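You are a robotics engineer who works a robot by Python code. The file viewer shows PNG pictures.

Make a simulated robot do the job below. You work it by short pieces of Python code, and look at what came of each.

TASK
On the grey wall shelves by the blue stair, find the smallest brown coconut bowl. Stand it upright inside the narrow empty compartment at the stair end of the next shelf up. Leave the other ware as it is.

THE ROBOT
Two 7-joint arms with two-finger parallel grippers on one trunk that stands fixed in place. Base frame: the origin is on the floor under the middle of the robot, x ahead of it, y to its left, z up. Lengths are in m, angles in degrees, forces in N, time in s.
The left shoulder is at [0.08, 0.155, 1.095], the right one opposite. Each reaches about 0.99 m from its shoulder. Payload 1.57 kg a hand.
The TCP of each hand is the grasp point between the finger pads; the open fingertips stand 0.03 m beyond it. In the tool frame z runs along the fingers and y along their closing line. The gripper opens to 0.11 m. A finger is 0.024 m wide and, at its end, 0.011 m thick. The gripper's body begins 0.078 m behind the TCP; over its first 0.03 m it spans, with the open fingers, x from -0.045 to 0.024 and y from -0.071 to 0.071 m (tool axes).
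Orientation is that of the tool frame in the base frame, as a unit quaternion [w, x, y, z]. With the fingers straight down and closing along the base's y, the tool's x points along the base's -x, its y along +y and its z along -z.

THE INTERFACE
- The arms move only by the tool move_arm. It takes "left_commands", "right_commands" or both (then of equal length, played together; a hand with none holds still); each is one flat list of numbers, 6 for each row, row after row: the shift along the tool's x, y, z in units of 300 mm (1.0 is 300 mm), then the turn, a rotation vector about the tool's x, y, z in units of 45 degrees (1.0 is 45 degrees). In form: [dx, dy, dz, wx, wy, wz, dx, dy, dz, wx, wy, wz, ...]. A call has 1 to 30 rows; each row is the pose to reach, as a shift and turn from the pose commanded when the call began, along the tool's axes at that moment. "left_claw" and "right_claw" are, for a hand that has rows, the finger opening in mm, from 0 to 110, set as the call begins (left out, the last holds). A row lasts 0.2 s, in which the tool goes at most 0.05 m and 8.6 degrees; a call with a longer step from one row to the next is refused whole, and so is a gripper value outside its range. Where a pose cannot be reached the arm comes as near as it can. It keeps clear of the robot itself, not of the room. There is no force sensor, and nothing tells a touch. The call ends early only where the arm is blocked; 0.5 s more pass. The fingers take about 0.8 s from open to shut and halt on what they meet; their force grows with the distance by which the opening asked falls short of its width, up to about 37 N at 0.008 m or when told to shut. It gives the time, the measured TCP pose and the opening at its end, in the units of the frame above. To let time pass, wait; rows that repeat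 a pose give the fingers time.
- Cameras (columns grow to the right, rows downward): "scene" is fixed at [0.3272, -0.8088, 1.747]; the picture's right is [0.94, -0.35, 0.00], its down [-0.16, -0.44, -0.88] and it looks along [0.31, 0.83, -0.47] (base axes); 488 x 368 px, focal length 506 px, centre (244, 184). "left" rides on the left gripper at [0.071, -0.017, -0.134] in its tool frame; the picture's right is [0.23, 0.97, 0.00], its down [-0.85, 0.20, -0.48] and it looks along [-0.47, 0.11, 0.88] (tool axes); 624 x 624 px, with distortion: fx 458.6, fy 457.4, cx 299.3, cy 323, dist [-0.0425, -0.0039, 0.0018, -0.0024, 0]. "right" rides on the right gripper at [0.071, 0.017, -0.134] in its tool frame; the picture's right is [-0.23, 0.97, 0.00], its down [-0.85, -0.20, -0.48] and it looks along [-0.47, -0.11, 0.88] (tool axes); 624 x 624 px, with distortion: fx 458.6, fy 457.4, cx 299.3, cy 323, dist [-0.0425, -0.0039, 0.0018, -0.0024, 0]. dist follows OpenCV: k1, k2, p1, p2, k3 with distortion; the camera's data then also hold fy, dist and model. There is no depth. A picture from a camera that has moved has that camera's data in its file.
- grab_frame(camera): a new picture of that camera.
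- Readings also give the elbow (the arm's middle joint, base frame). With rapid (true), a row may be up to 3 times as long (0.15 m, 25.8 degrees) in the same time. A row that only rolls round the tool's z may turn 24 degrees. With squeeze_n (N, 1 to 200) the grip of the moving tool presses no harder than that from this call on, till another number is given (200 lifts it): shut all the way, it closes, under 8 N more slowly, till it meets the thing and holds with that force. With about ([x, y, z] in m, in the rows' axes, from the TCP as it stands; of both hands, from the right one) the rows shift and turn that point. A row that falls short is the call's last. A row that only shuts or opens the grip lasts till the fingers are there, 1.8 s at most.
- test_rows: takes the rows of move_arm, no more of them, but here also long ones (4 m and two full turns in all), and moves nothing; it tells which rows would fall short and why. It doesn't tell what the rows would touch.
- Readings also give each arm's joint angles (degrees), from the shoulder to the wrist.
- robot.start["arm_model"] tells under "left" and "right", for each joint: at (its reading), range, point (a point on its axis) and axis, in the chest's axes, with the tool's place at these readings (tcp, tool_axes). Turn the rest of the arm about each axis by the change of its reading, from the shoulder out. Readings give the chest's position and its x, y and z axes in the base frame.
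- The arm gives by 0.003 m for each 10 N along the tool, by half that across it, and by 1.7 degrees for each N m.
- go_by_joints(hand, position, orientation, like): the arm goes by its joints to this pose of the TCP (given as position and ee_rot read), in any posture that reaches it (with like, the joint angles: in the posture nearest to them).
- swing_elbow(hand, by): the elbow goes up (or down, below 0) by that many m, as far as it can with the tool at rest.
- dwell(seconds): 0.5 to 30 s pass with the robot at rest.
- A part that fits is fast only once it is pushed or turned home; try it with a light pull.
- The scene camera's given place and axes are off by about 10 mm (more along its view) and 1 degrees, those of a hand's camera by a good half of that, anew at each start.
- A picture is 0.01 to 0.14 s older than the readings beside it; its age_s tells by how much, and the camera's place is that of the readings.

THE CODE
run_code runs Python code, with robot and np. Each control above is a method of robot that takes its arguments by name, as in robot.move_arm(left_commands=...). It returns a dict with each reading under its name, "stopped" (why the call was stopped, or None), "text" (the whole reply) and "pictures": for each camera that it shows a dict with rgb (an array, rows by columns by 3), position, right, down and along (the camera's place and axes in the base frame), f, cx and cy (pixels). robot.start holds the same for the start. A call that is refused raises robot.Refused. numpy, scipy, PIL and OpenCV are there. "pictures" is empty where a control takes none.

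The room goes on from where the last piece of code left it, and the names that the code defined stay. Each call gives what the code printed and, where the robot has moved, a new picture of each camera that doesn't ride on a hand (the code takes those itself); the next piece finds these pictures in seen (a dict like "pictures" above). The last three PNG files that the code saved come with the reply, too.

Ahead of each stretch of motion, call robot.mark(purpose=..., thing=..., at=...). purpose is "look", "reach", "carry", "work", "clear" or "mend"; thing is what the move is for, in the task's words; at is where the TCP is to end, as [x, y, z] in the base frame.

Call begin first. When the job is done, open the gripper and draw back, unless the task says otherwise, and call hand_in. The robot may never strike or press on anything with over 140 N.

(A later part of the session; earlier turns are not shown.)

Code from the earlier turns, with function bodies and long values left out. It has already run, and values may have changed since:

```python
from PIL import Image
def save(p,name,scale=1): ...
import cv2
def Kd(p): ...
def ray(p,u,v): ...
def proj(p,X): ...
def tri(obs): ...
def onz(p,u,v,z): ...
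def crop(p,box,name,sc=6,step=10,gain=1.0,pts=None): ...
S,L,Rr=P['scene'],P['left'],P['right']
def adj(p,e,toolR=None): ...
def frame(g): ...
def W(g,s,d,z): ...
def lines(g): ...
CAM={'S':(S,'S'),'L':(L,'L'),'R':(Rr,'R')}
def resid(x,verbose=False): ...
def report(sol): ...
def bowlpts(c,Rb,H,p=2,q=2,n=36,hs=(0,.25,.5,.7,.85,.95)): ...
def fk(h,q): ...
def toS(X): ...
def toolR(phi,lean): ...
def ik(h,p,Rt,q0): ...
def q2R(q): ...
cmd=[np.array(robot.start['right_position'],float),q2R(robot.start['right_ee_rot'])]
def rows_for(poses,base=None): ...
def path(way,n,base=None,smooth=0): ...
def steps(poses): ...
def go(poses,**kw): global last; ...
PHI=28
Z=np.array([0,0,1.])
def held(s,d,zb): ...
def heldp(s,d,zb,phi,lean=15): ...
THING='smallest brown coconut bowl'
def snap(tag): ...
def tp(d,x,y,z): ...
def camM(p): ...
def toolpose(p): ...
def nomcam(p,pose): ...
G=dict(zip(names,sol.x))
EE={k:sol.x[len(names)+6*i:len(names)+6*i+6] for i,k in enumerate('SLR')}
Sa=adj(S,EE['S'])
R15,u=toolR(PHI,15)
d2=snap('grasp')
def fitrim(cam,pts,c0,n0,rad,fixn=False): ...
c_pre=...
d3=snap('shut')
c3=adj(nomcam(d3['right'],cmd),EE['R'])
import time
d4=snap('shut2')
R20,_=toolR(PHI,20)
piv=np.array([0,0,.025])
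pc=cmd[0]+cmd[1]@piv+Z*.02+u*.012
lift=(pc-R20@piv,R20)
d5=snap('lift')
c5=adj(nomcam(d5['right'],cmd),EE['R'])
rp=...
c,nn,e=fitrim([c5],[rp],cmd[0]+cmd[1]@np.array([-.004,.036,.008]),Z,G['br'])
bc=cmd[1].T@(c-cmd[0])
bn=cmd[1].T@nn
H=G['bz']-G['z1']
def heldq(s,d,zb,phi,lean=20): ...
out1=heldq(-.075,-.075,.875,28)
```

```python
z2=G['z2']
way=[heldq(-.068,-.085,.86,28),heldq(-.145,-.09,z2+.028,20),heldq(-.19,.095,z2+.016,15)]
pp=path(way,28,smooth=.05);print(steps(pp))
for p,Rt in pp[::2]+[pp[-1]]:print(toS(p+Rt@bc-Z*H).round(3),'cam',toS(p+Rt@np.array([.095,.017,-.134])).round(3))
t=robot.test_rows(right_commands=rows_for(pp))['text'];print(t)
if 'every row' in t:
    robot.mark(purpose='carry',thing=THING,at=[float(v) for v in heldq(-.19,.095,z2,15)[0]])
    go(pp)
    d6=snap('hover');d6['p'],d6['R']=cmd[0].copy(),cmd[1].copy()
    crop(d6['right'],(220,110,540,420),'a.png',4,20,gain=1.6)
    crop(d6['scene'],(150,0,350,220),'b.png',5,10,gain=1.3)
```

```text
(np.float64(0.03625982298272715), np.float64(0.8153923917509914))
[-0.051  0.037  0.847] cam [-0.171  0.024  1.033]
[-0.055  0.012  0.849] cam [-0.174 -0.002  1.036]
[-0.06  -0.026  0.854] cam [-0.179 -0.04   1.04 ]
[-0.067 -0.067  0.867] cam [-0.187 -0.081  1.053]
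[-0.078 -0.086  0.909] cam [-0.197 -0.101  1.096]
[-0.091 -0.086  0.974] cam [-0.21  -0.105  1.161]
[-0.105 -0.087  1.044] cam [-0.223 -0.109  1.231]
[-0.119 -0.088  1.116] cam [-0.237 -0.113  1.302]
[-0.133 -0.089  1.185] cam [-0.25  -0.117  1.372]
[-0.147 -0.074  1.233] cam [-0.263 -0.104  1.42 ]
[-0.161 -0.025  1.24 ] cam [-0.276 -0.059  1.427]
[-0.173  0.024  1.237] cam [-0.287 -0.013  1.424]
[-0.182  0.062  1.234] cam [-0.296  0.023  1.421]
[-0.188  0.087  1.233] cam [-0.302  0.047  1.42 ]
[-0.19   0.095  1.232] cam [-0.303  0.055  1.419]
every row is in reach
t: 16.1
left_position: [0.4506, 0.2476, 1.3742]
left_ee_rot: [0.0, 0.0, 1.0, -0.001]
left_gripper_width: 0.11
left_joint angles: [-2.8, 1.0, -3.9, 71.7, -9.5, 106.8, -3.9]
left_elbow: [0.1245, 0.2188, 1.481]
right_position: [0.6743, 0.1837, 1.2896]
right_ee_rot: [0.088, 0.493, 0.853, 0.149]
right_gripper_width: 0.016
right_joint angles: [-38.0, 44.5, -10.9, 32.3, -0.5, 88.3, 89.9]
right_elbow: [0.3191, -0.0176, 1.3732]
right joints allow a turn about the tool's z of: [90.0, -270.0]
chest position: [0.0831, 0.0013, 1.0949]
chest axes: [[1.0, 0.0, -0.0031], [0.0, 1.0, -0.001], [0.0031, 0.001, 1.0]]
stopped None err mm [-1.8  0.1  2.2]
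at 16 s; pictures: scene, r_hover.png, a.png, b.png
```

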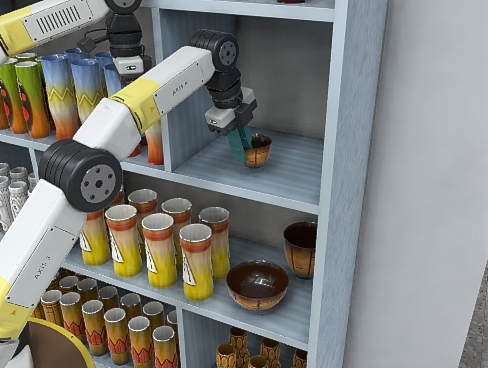

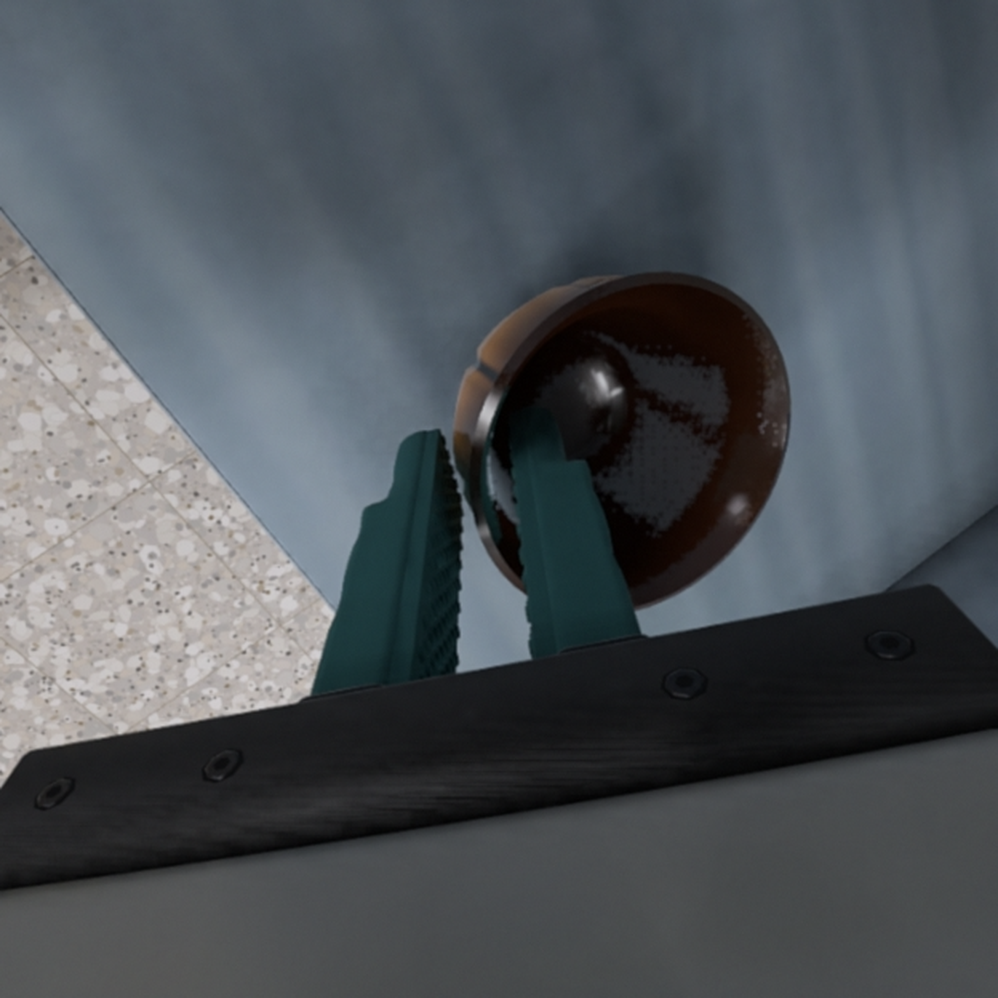

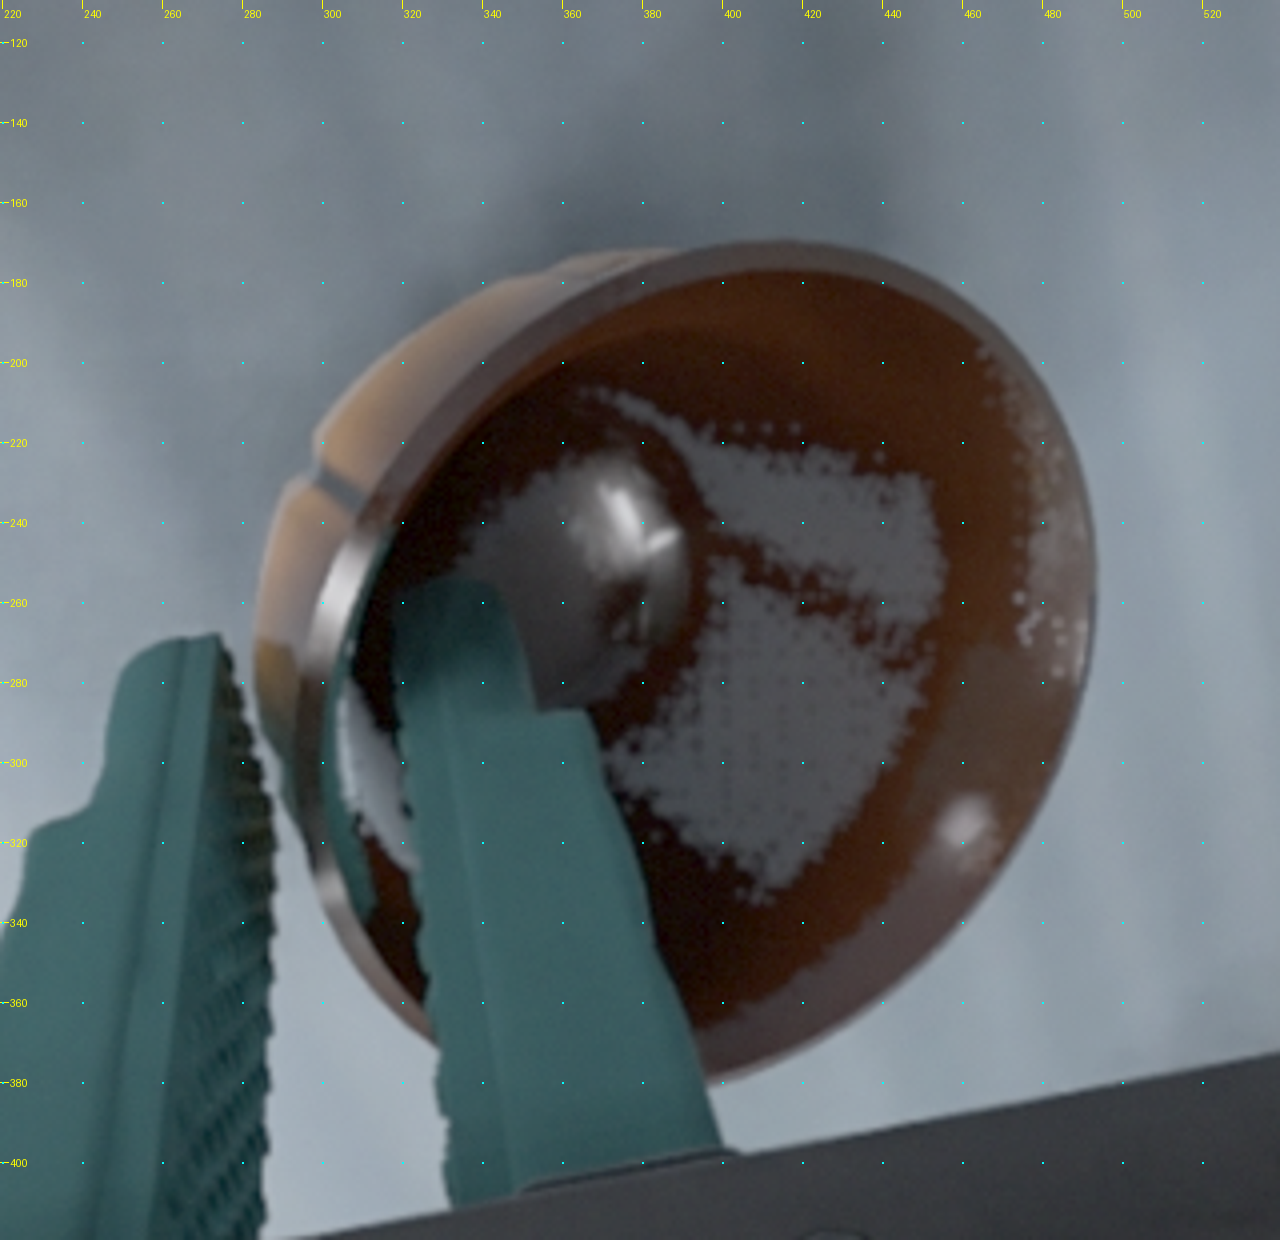

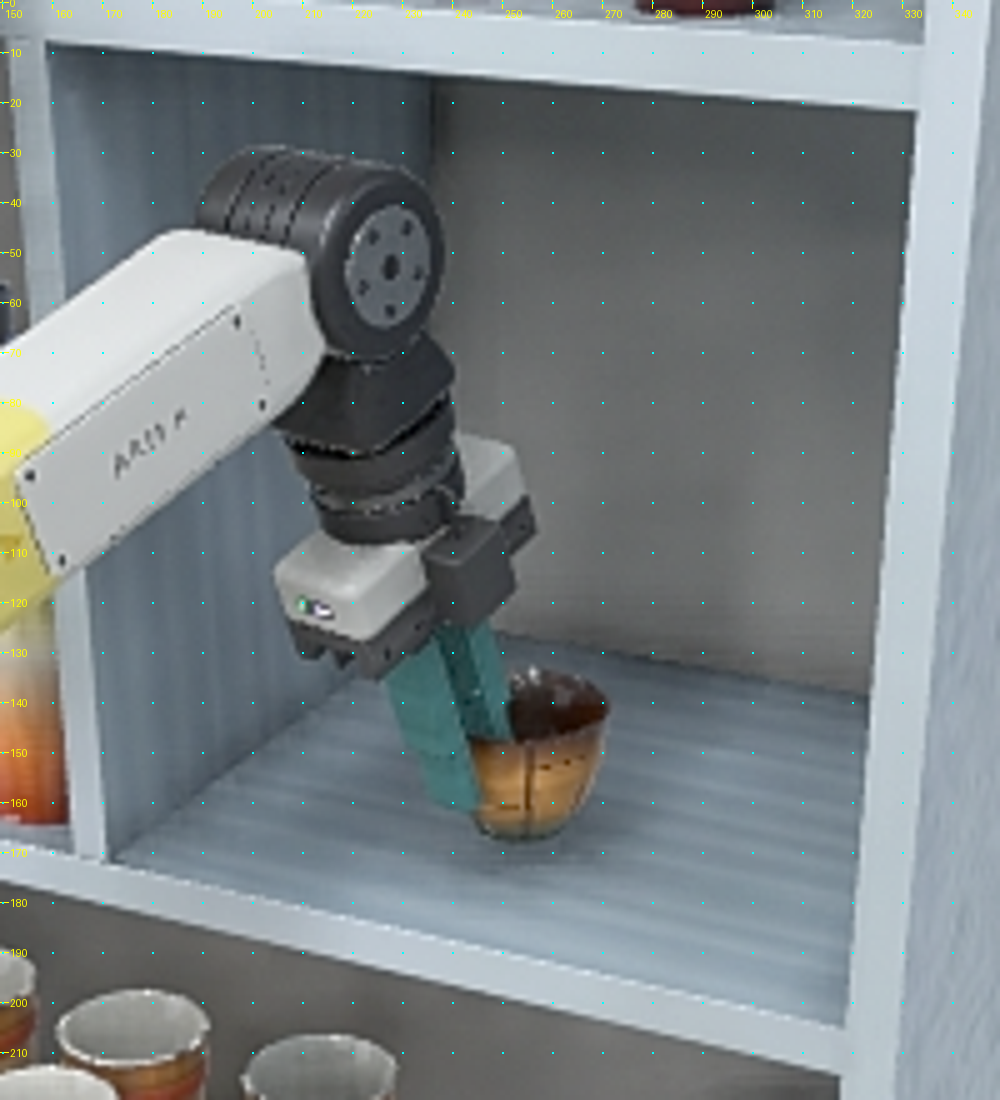

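```python
c6=adj(nomcam(d6['right'],cmd),EE['R'])
cw=cmd[0]+cmd[1]@bc
crop(d6['scene'],(225,120,285,180),'a.png',14,10,gain=1.3,pts=proj(Sa,bowlpts(cw,G['br'],H+.004,hs=(0,.5,.8,.936))))
ln=np.array([W(G,s,0,z2) for s in np.linspace(-.35,0,50)]+[W(G,0,d,z2) for d in np.linspace(0,.3,50)])
crop(d6['right'],(0,100,624,420),'b.png',2,20,gain=1.3,pts=proj(c6,ln))
for pt in [(2,130.5),(100,252),(207,380),(556,366),(622,317)]:
    print(pt,[toS(onz(c6,*pt,z)).round(4) for z in (z2,z2-.005)])
```

```text
(2, 130.5) [array([-0.3016,  0.0057,  1.2163]), array([-0.3021,  0.0048,  1.2113])]
(100, 252) [array([-0.2443,  0.0052,  1.2163]), array([-0.2434,  0.0042,  1.2113])]
(207, 380) [array([-0.1612,  0.0054,  1.2163]), array([-0.1584,  0.0045,  1.2113])]
(556, 366) [array([-0.0062,  0.2055,  1.2163]), array([3.0000e-04, 2.0930e-01, 1.2113e+00])]
(622, 317) [array([-0.0055,  0.2708,  1.2163]), array([1.0000e-03, 2.7620e-01, 1.2113e+00])]
at 16 s; pictures: a.png, b.png
```

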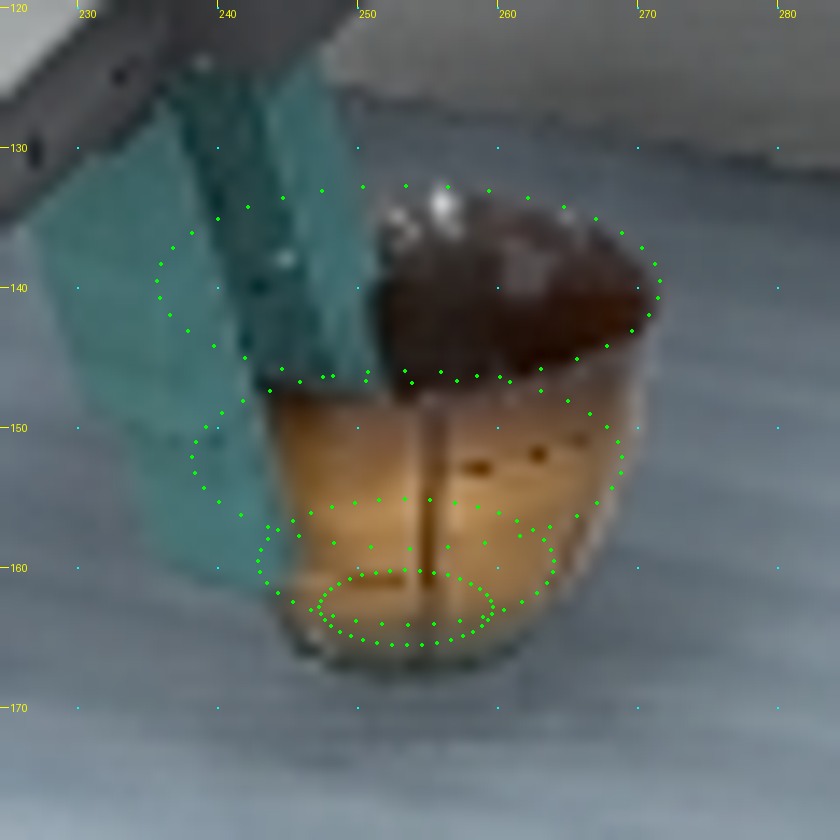

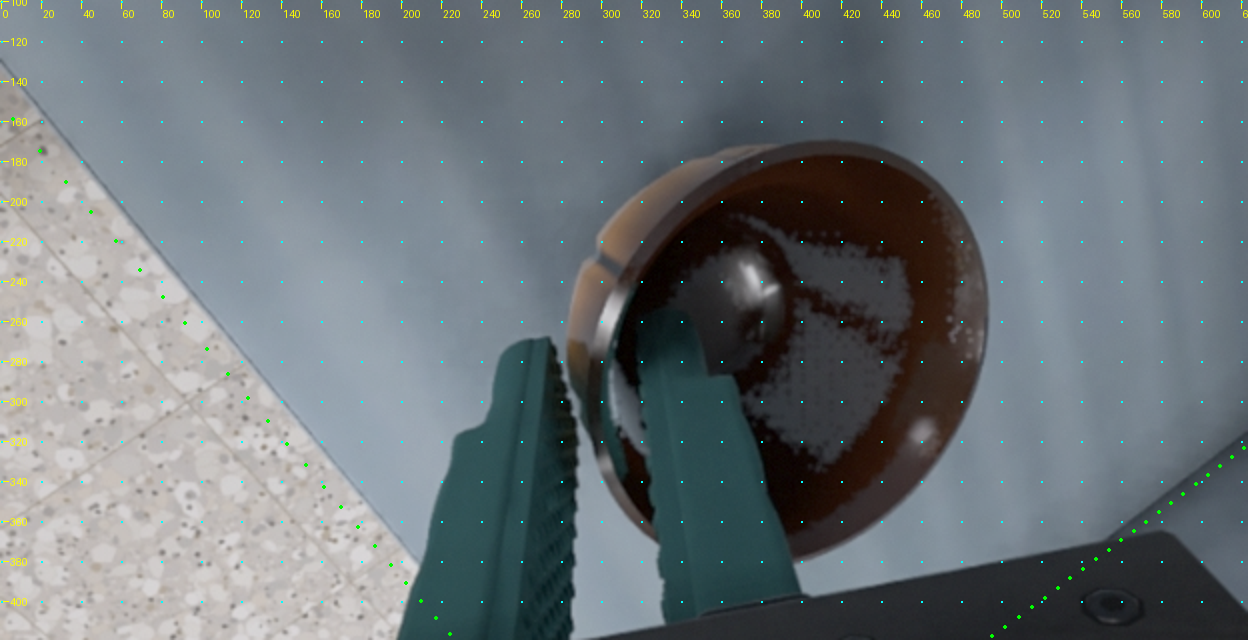

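```python
dn=(cmd[0]-Z*.019,cmd[1].copy())
robot.mark(purpose='carry',thing=THING,at=[float(v) for v in dn[0]])
go(path([dn],5))
d7=snap('down');d7['p'],d7['R']=cmd[0].copy(),cmd[1].copy()
print(toolpose(d6['right'])[0],toolpose(d7['right'])[0])
crop(d7['right'],(220,110,540,420),'a.png',4,20,gain=1.6)
crop(d7['scene'],(225,125,285,185),'b.png',14,10,gain=1.3)
```

```text
t: 17.3
left_position: [0.4501, 0.2472, 1.3744]
left_ee_rot: [0.0, 0.0, 1.0, -0.001]
left_gripper_width: 0.11
left_joint angles: [-2.8, 1.0, -3.9, 71.7, -9.5, 106.8, -3.9]
left_elbow: [0.1245, 0.2188, 1.481]
right_position: [0.6738, 0.1826, 1.2738]
right_ee_rot: [0.09, 0.494, 0.851, 0.152]
right_gripper_width: 0.016
right_joint angles: [-38.6, 41.9, -11.0, 39.9, -0.9, 82.9, 90.0]
right_elbow: [0.3118, -0.0224, 1.3849]
right joints allow a turn about the tool's z of: [90.0, -270.0]
chest position: [0.0826, 0.0011, 1.095]
chest axes: [[1.0, 0.0, -0.0026], [0.0, 1.0, -0.0008], [0.0026, 0.0008, 1.0]]
stopped None err mm [-2.3 -1.   5.4]
[0.67761128 0.1824551  1.28847664] [0.67703389 0.18179088 1.27454507]
at 17 s; pictures: scene, r_down.png, a.png, b.png
```

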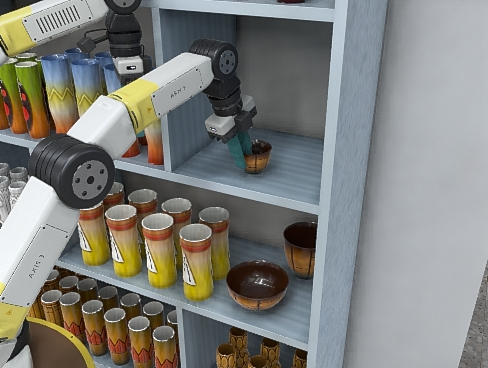

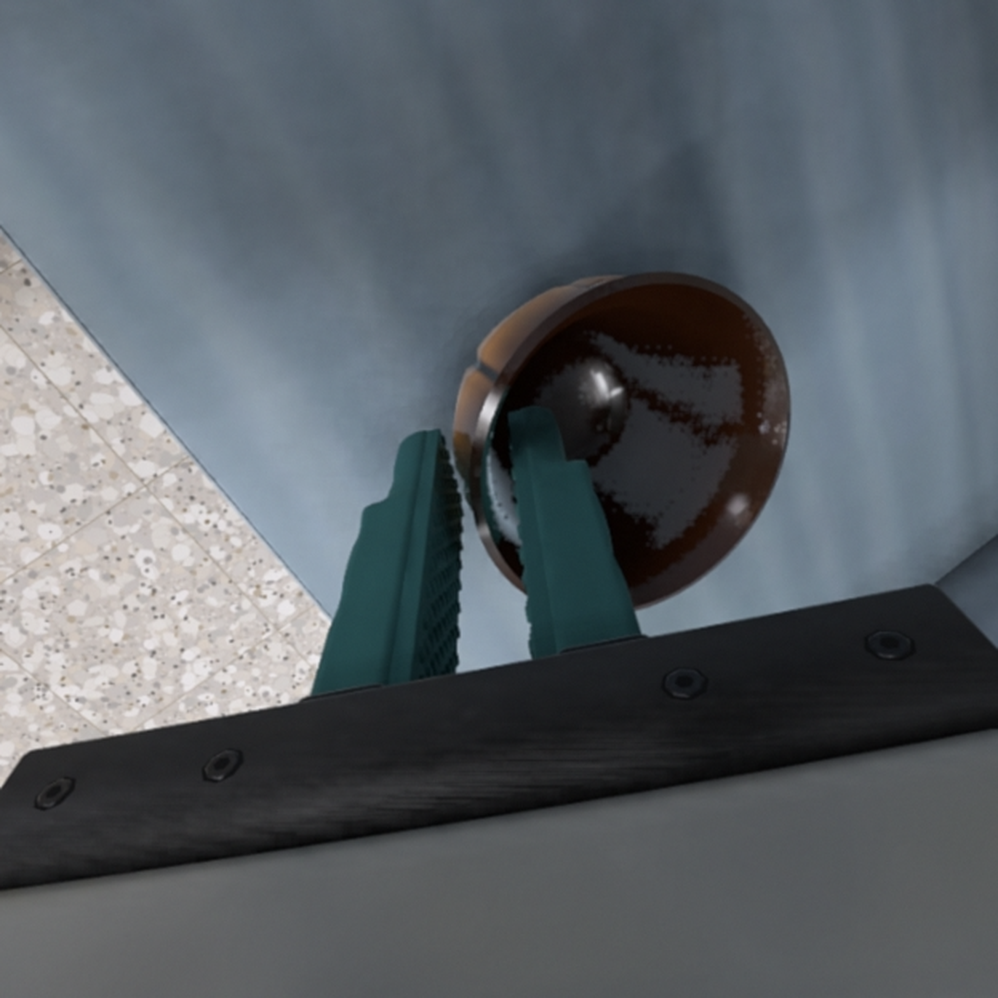

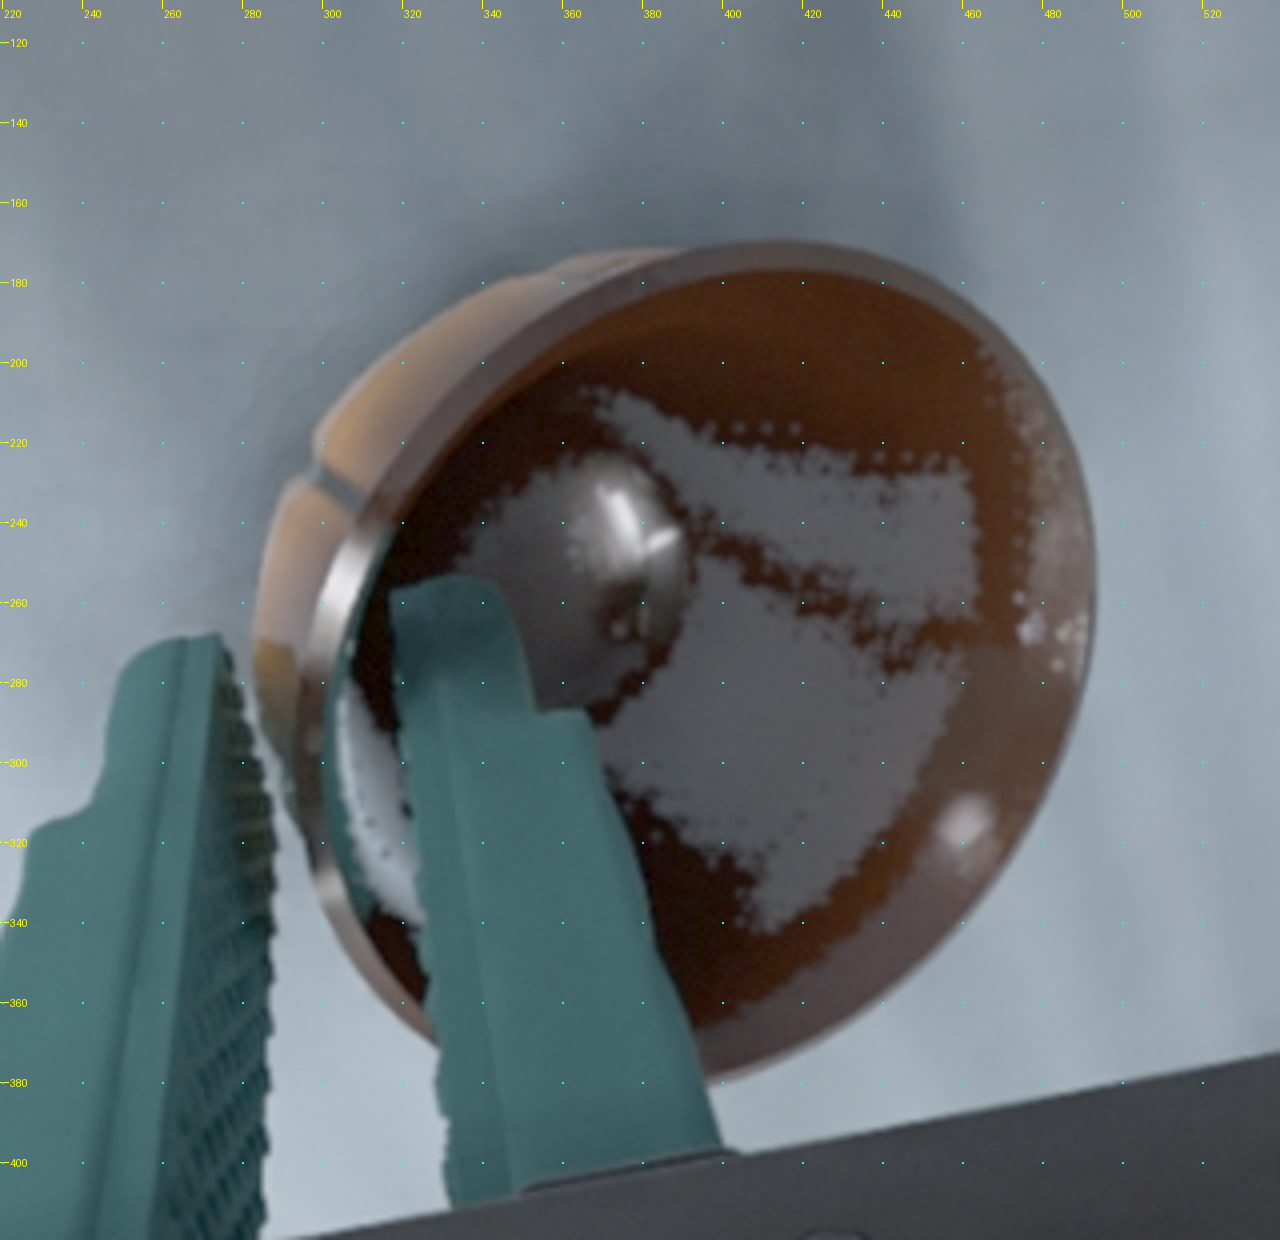

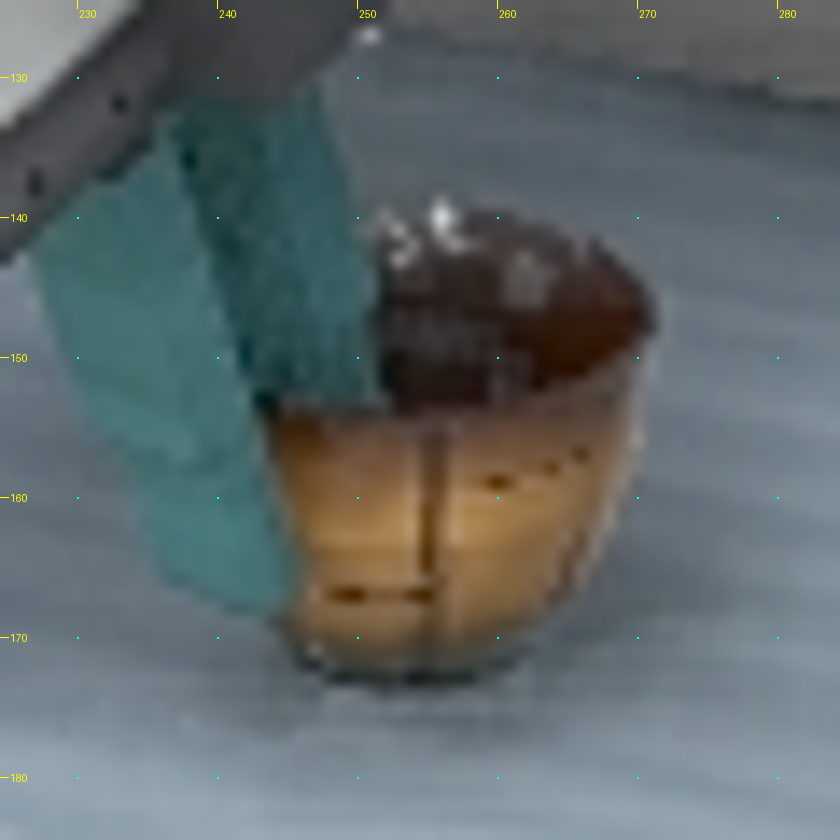

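```python
R30b,ub=toolR(15,30);tipv=np.array([0,0,.03])
t0=cmd[0]+cmd[1]@tipv
w1=(t0+Z*.05+ub*.010-R30b@tipv,R30b)
sw=toS(w1[0]);w2=(W(G,-.17,-.13,sw[2]+.005),R30b)
pp=path([w1,w2],13,smooth=.015)
q=np.array(last['right_joint angles'])
for p,Rt in pp[:7]:
    q,e=ik('right',p,Rt,q);_,_,pts,ax=fk('right',q)
    a=ax[5];e1=np.cross(a,Z);e1/=np.linalg.norm(e1);e2=np.cross(a,e1)
    cs=toS(np.array([pts[5]+a*l+.04*(np.cos(t)*e1+np.sin(t)*e2) for l in np.linspace(-.05,.05,11) for t in np.linspace(0,6.28,40)]))
    ti=p+Rt@np.array([0,.02,.03])-cw
    print('ceiling',np.hypot(np.minimum(cs[:,1],0),np.maximum(G['z3']-cs[:,2],0)).min().round(3),'inner tip radial',round(ti@ub,3),'over rim',round(ti[2]+.015,3))
t=robot.test_rows(right_commands=rows_for(pp))['text'];print(t,steps(pp))
if 'every row' in t:
    robot.mark(purpose='clear',thing=THING,at=[float(v) for v in w2[0]])
    go([(cmd[0].copy(),cmd[1].copy())],right_claw=40)
    if last['right_gripper_width']>.034:
        go(pp)
    d8=snap('end')
    crop(d8['scene'],(150,100,350,368),'a.png',4,20,gain=1.2)
```

```text
ceiling 0.043 inner tip radial 0.011 over rim -0.022
ceiling 0.039 inner tip radial 0.013 over rim -0.01
ceiling 0.038 inner tip radial 0.017 over rim 0.006
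ceiling 0.048 inner tip radial 0.025 over rim 0.022
ceiling 0.062 inner tip radial 0.044 over rim 0.025
ceiling 0.082 inner tip radial 0.066 over rim 0.025
ceiling 0.104 inner tip radial 0.088 over rim 0.026
every row is in reach (np.float64(0.025358425761495777), np.float64(3.285292948026779))
t: 18.1
left_position: [0.4506, 0.2475, 1.3742]
left_ee_rot: [0.0, 0.0, 1.0, -0.001]
left_gripper_width: 0.11
left_joint angles: [-2.8, 1.0, -3.9, 71.7, -9.5, 106.8, -3.9]
left_elbow: [0.1245, 0.2188, 1.481]
right_position: [0.6747, 0.1839, 1.2703]
right_ee_rot: [0.086, 0.495, 0.852, 0.149]
right_gripper_width: 0.04
right_joint angles: [-38.4, 42.2, -10.9, 39.8, -0.6, 83.1, 90.0]
right_elbow: [0.3124, -0.0259, 1.3828]
right joints allow a turn about the tool's z of: [90.0, -270.0]
chest position: [0.0829, 0.0013, 1.0949]
chest axes: [[1.0, 0.0, -0.0029], [0.0, 1.0, -0.001], [0.0029, 0.001, 1.0]]
stopped None err mm [-1.4  0.3  1.9]
t: 21.2
left_position: [0.4518, 0.2457, 1.374]
left_ee_rot: [0.0, 0.0, 1.0, 0.0]
left_gripper_width: 0.11
left_joint angles: [-2.8, 1.1, -3.9, 71.6, -9.5, 106.8, -3.9]
left_elbow: [0.1266, 0.2165, 1.4801]
right_position: [0.5651, 0.025, 1.3232]
right_ee_rot: [0.129, 0.483, 0.837, 0.223]
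right_gripper_width: 0.04
right_joint angles: [-38.5, 5.0, -13.2, 86.8, -4.5, 62.2, 84.4]
right_elbow: [0.1445, -0.1809, 1.4844]
right joints allow a turn about the tool's z of: [90.0, -260.0]
chest position: [0.0824, 0.0007, 1.095]
chest axes: [[1.0, 0.0, -0.0024], [0.0, 1.0, -0.0004], [0.0024, 0.0004, 1.0]]
stopped None err mm [-1.3 -0.9  2. ]
at 21 s; pictures: scene, r_end.png, a.png
```

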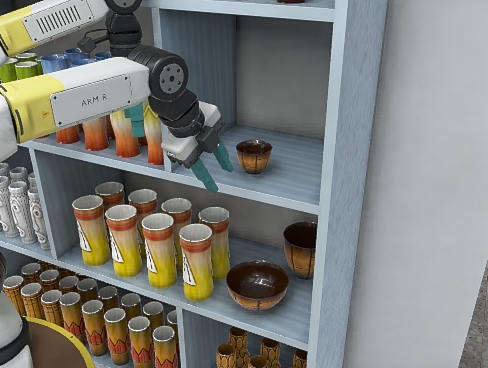

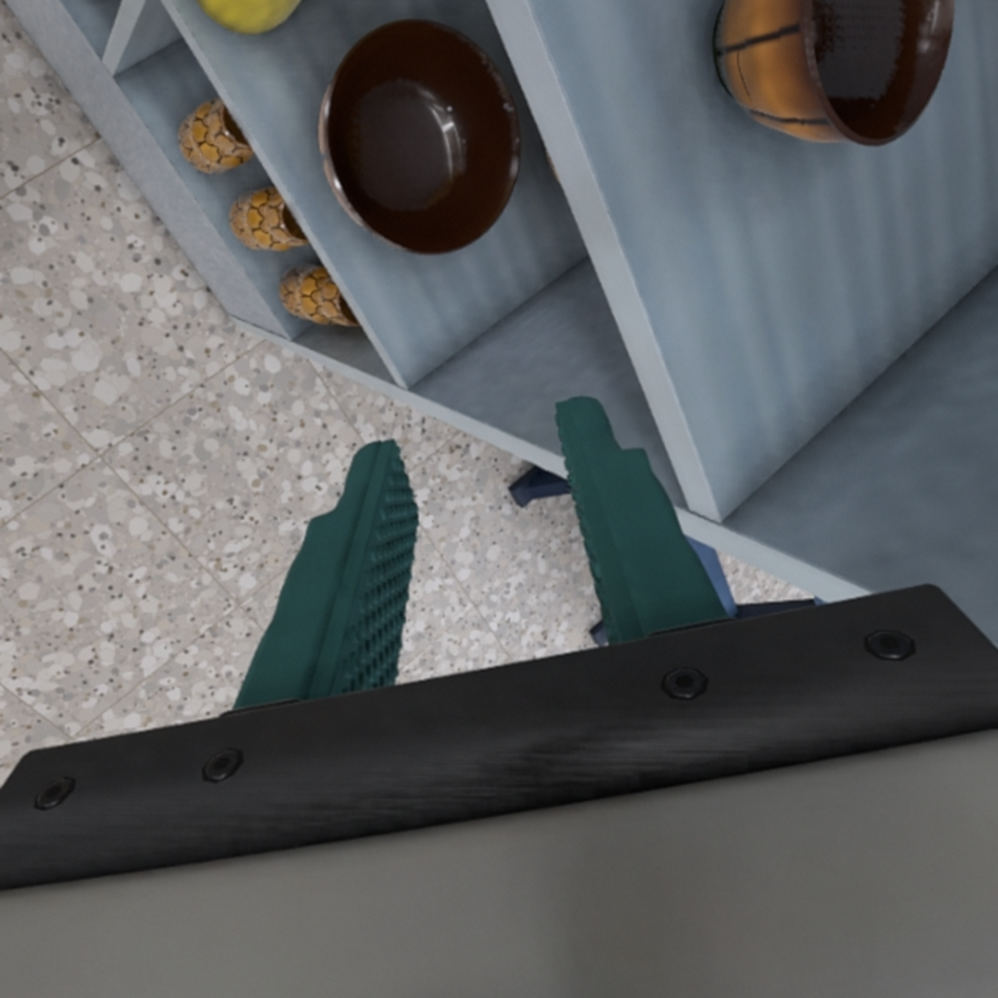

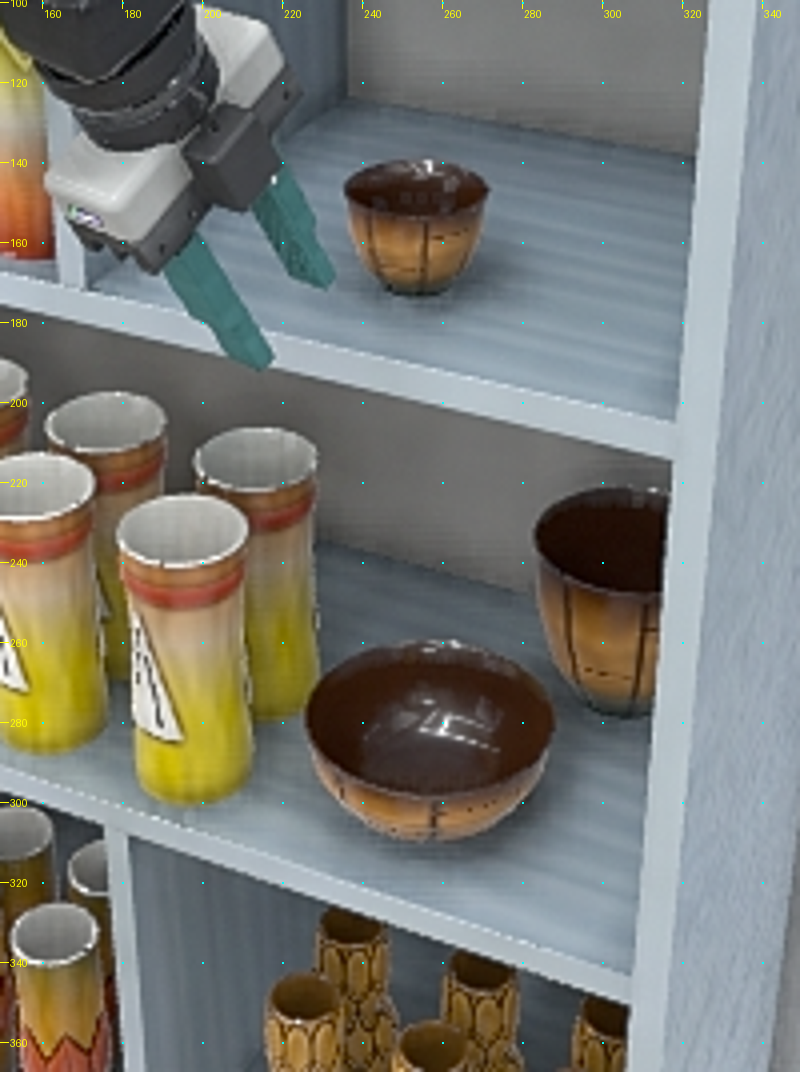

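```python
S8=d8['scene']
c,nn,e=fitrim([Sa],[[(235.3,147),(271.8,147),(254,139.3),(254,153.7),(243,141.5),(265,141.5),(243,152),(265,152)]],cw,Z,G['br']);print('final',toS(c).round(3),nn.round(3),e)
a=S['rgb'].astype(float);b=S8['rgb'].astype(float);b*=a[250:360,380:440].mean((0,1))/b[250:360,380:440].mean((0,1))
df=np.abs(cv2.GaussianBlur(a-b,(3,3),0)).max(2)
Image.fromarray(np.hstack([a,b.clip(0,255),np.repeat((df*4).clip(0,255)[...,None],3,2)]).astype(np.uint8)).save('a.png')
print('tall bowl foot',toS(onz(Sa,306,273,G['z1'])).round(3))
c1=adj(CAM['R1'][0],EE['R']);print('floor seen along the wall to',toS(onz(c1,545,12,G['z1'])).round(3),toS(onz(c1,420,2,G['z1'])).round(3),'depth',G['D'])
save(d8['left'],'b.png',1.3)
```

```text
final [-0.182  0.077  1.283] [0.004 0.028 1.   ] [-0.1 -0.  -0.5 -0.2  0.4  0.2  0.2  0. ]
tall bowl foot [-0.094  0.259  0.826]
floor seen along the wall to [-0.     0.313  0.826] [-0.084  0.205  0.826] depth 0.3436658008198647
at 21 s; pictures: a.png, b.png
```

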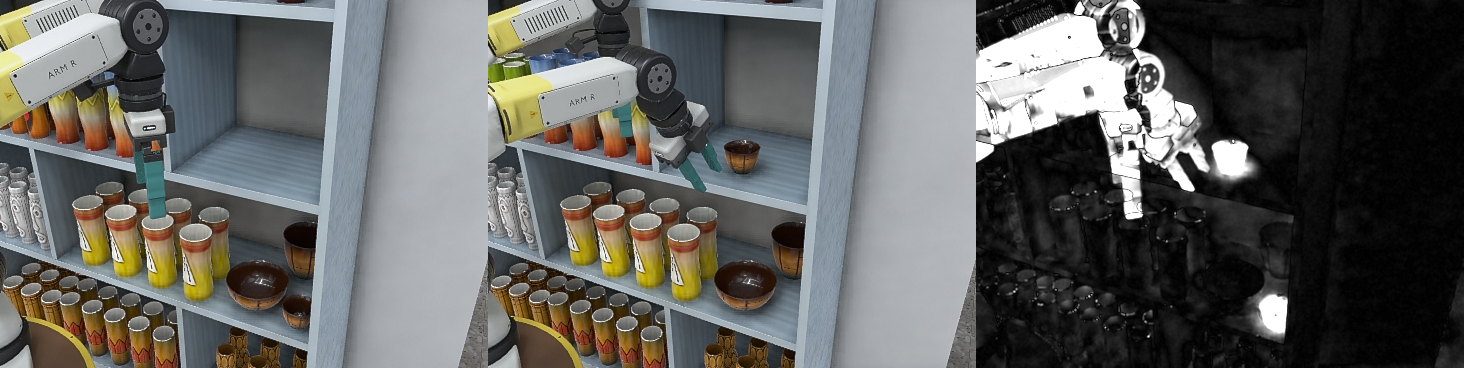

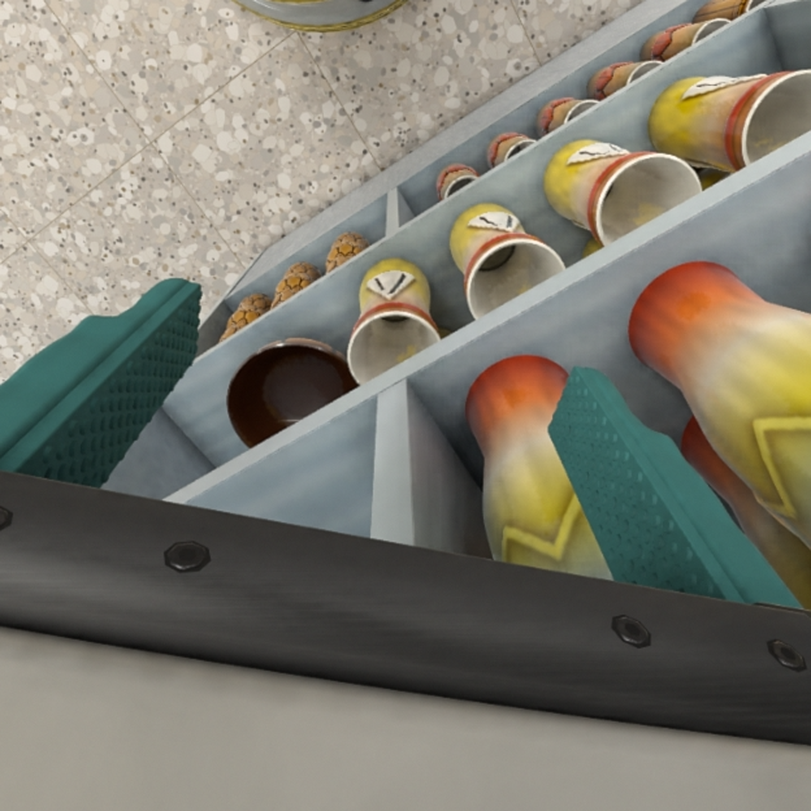

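Request:
hand_in()

```text
Handed in.
```

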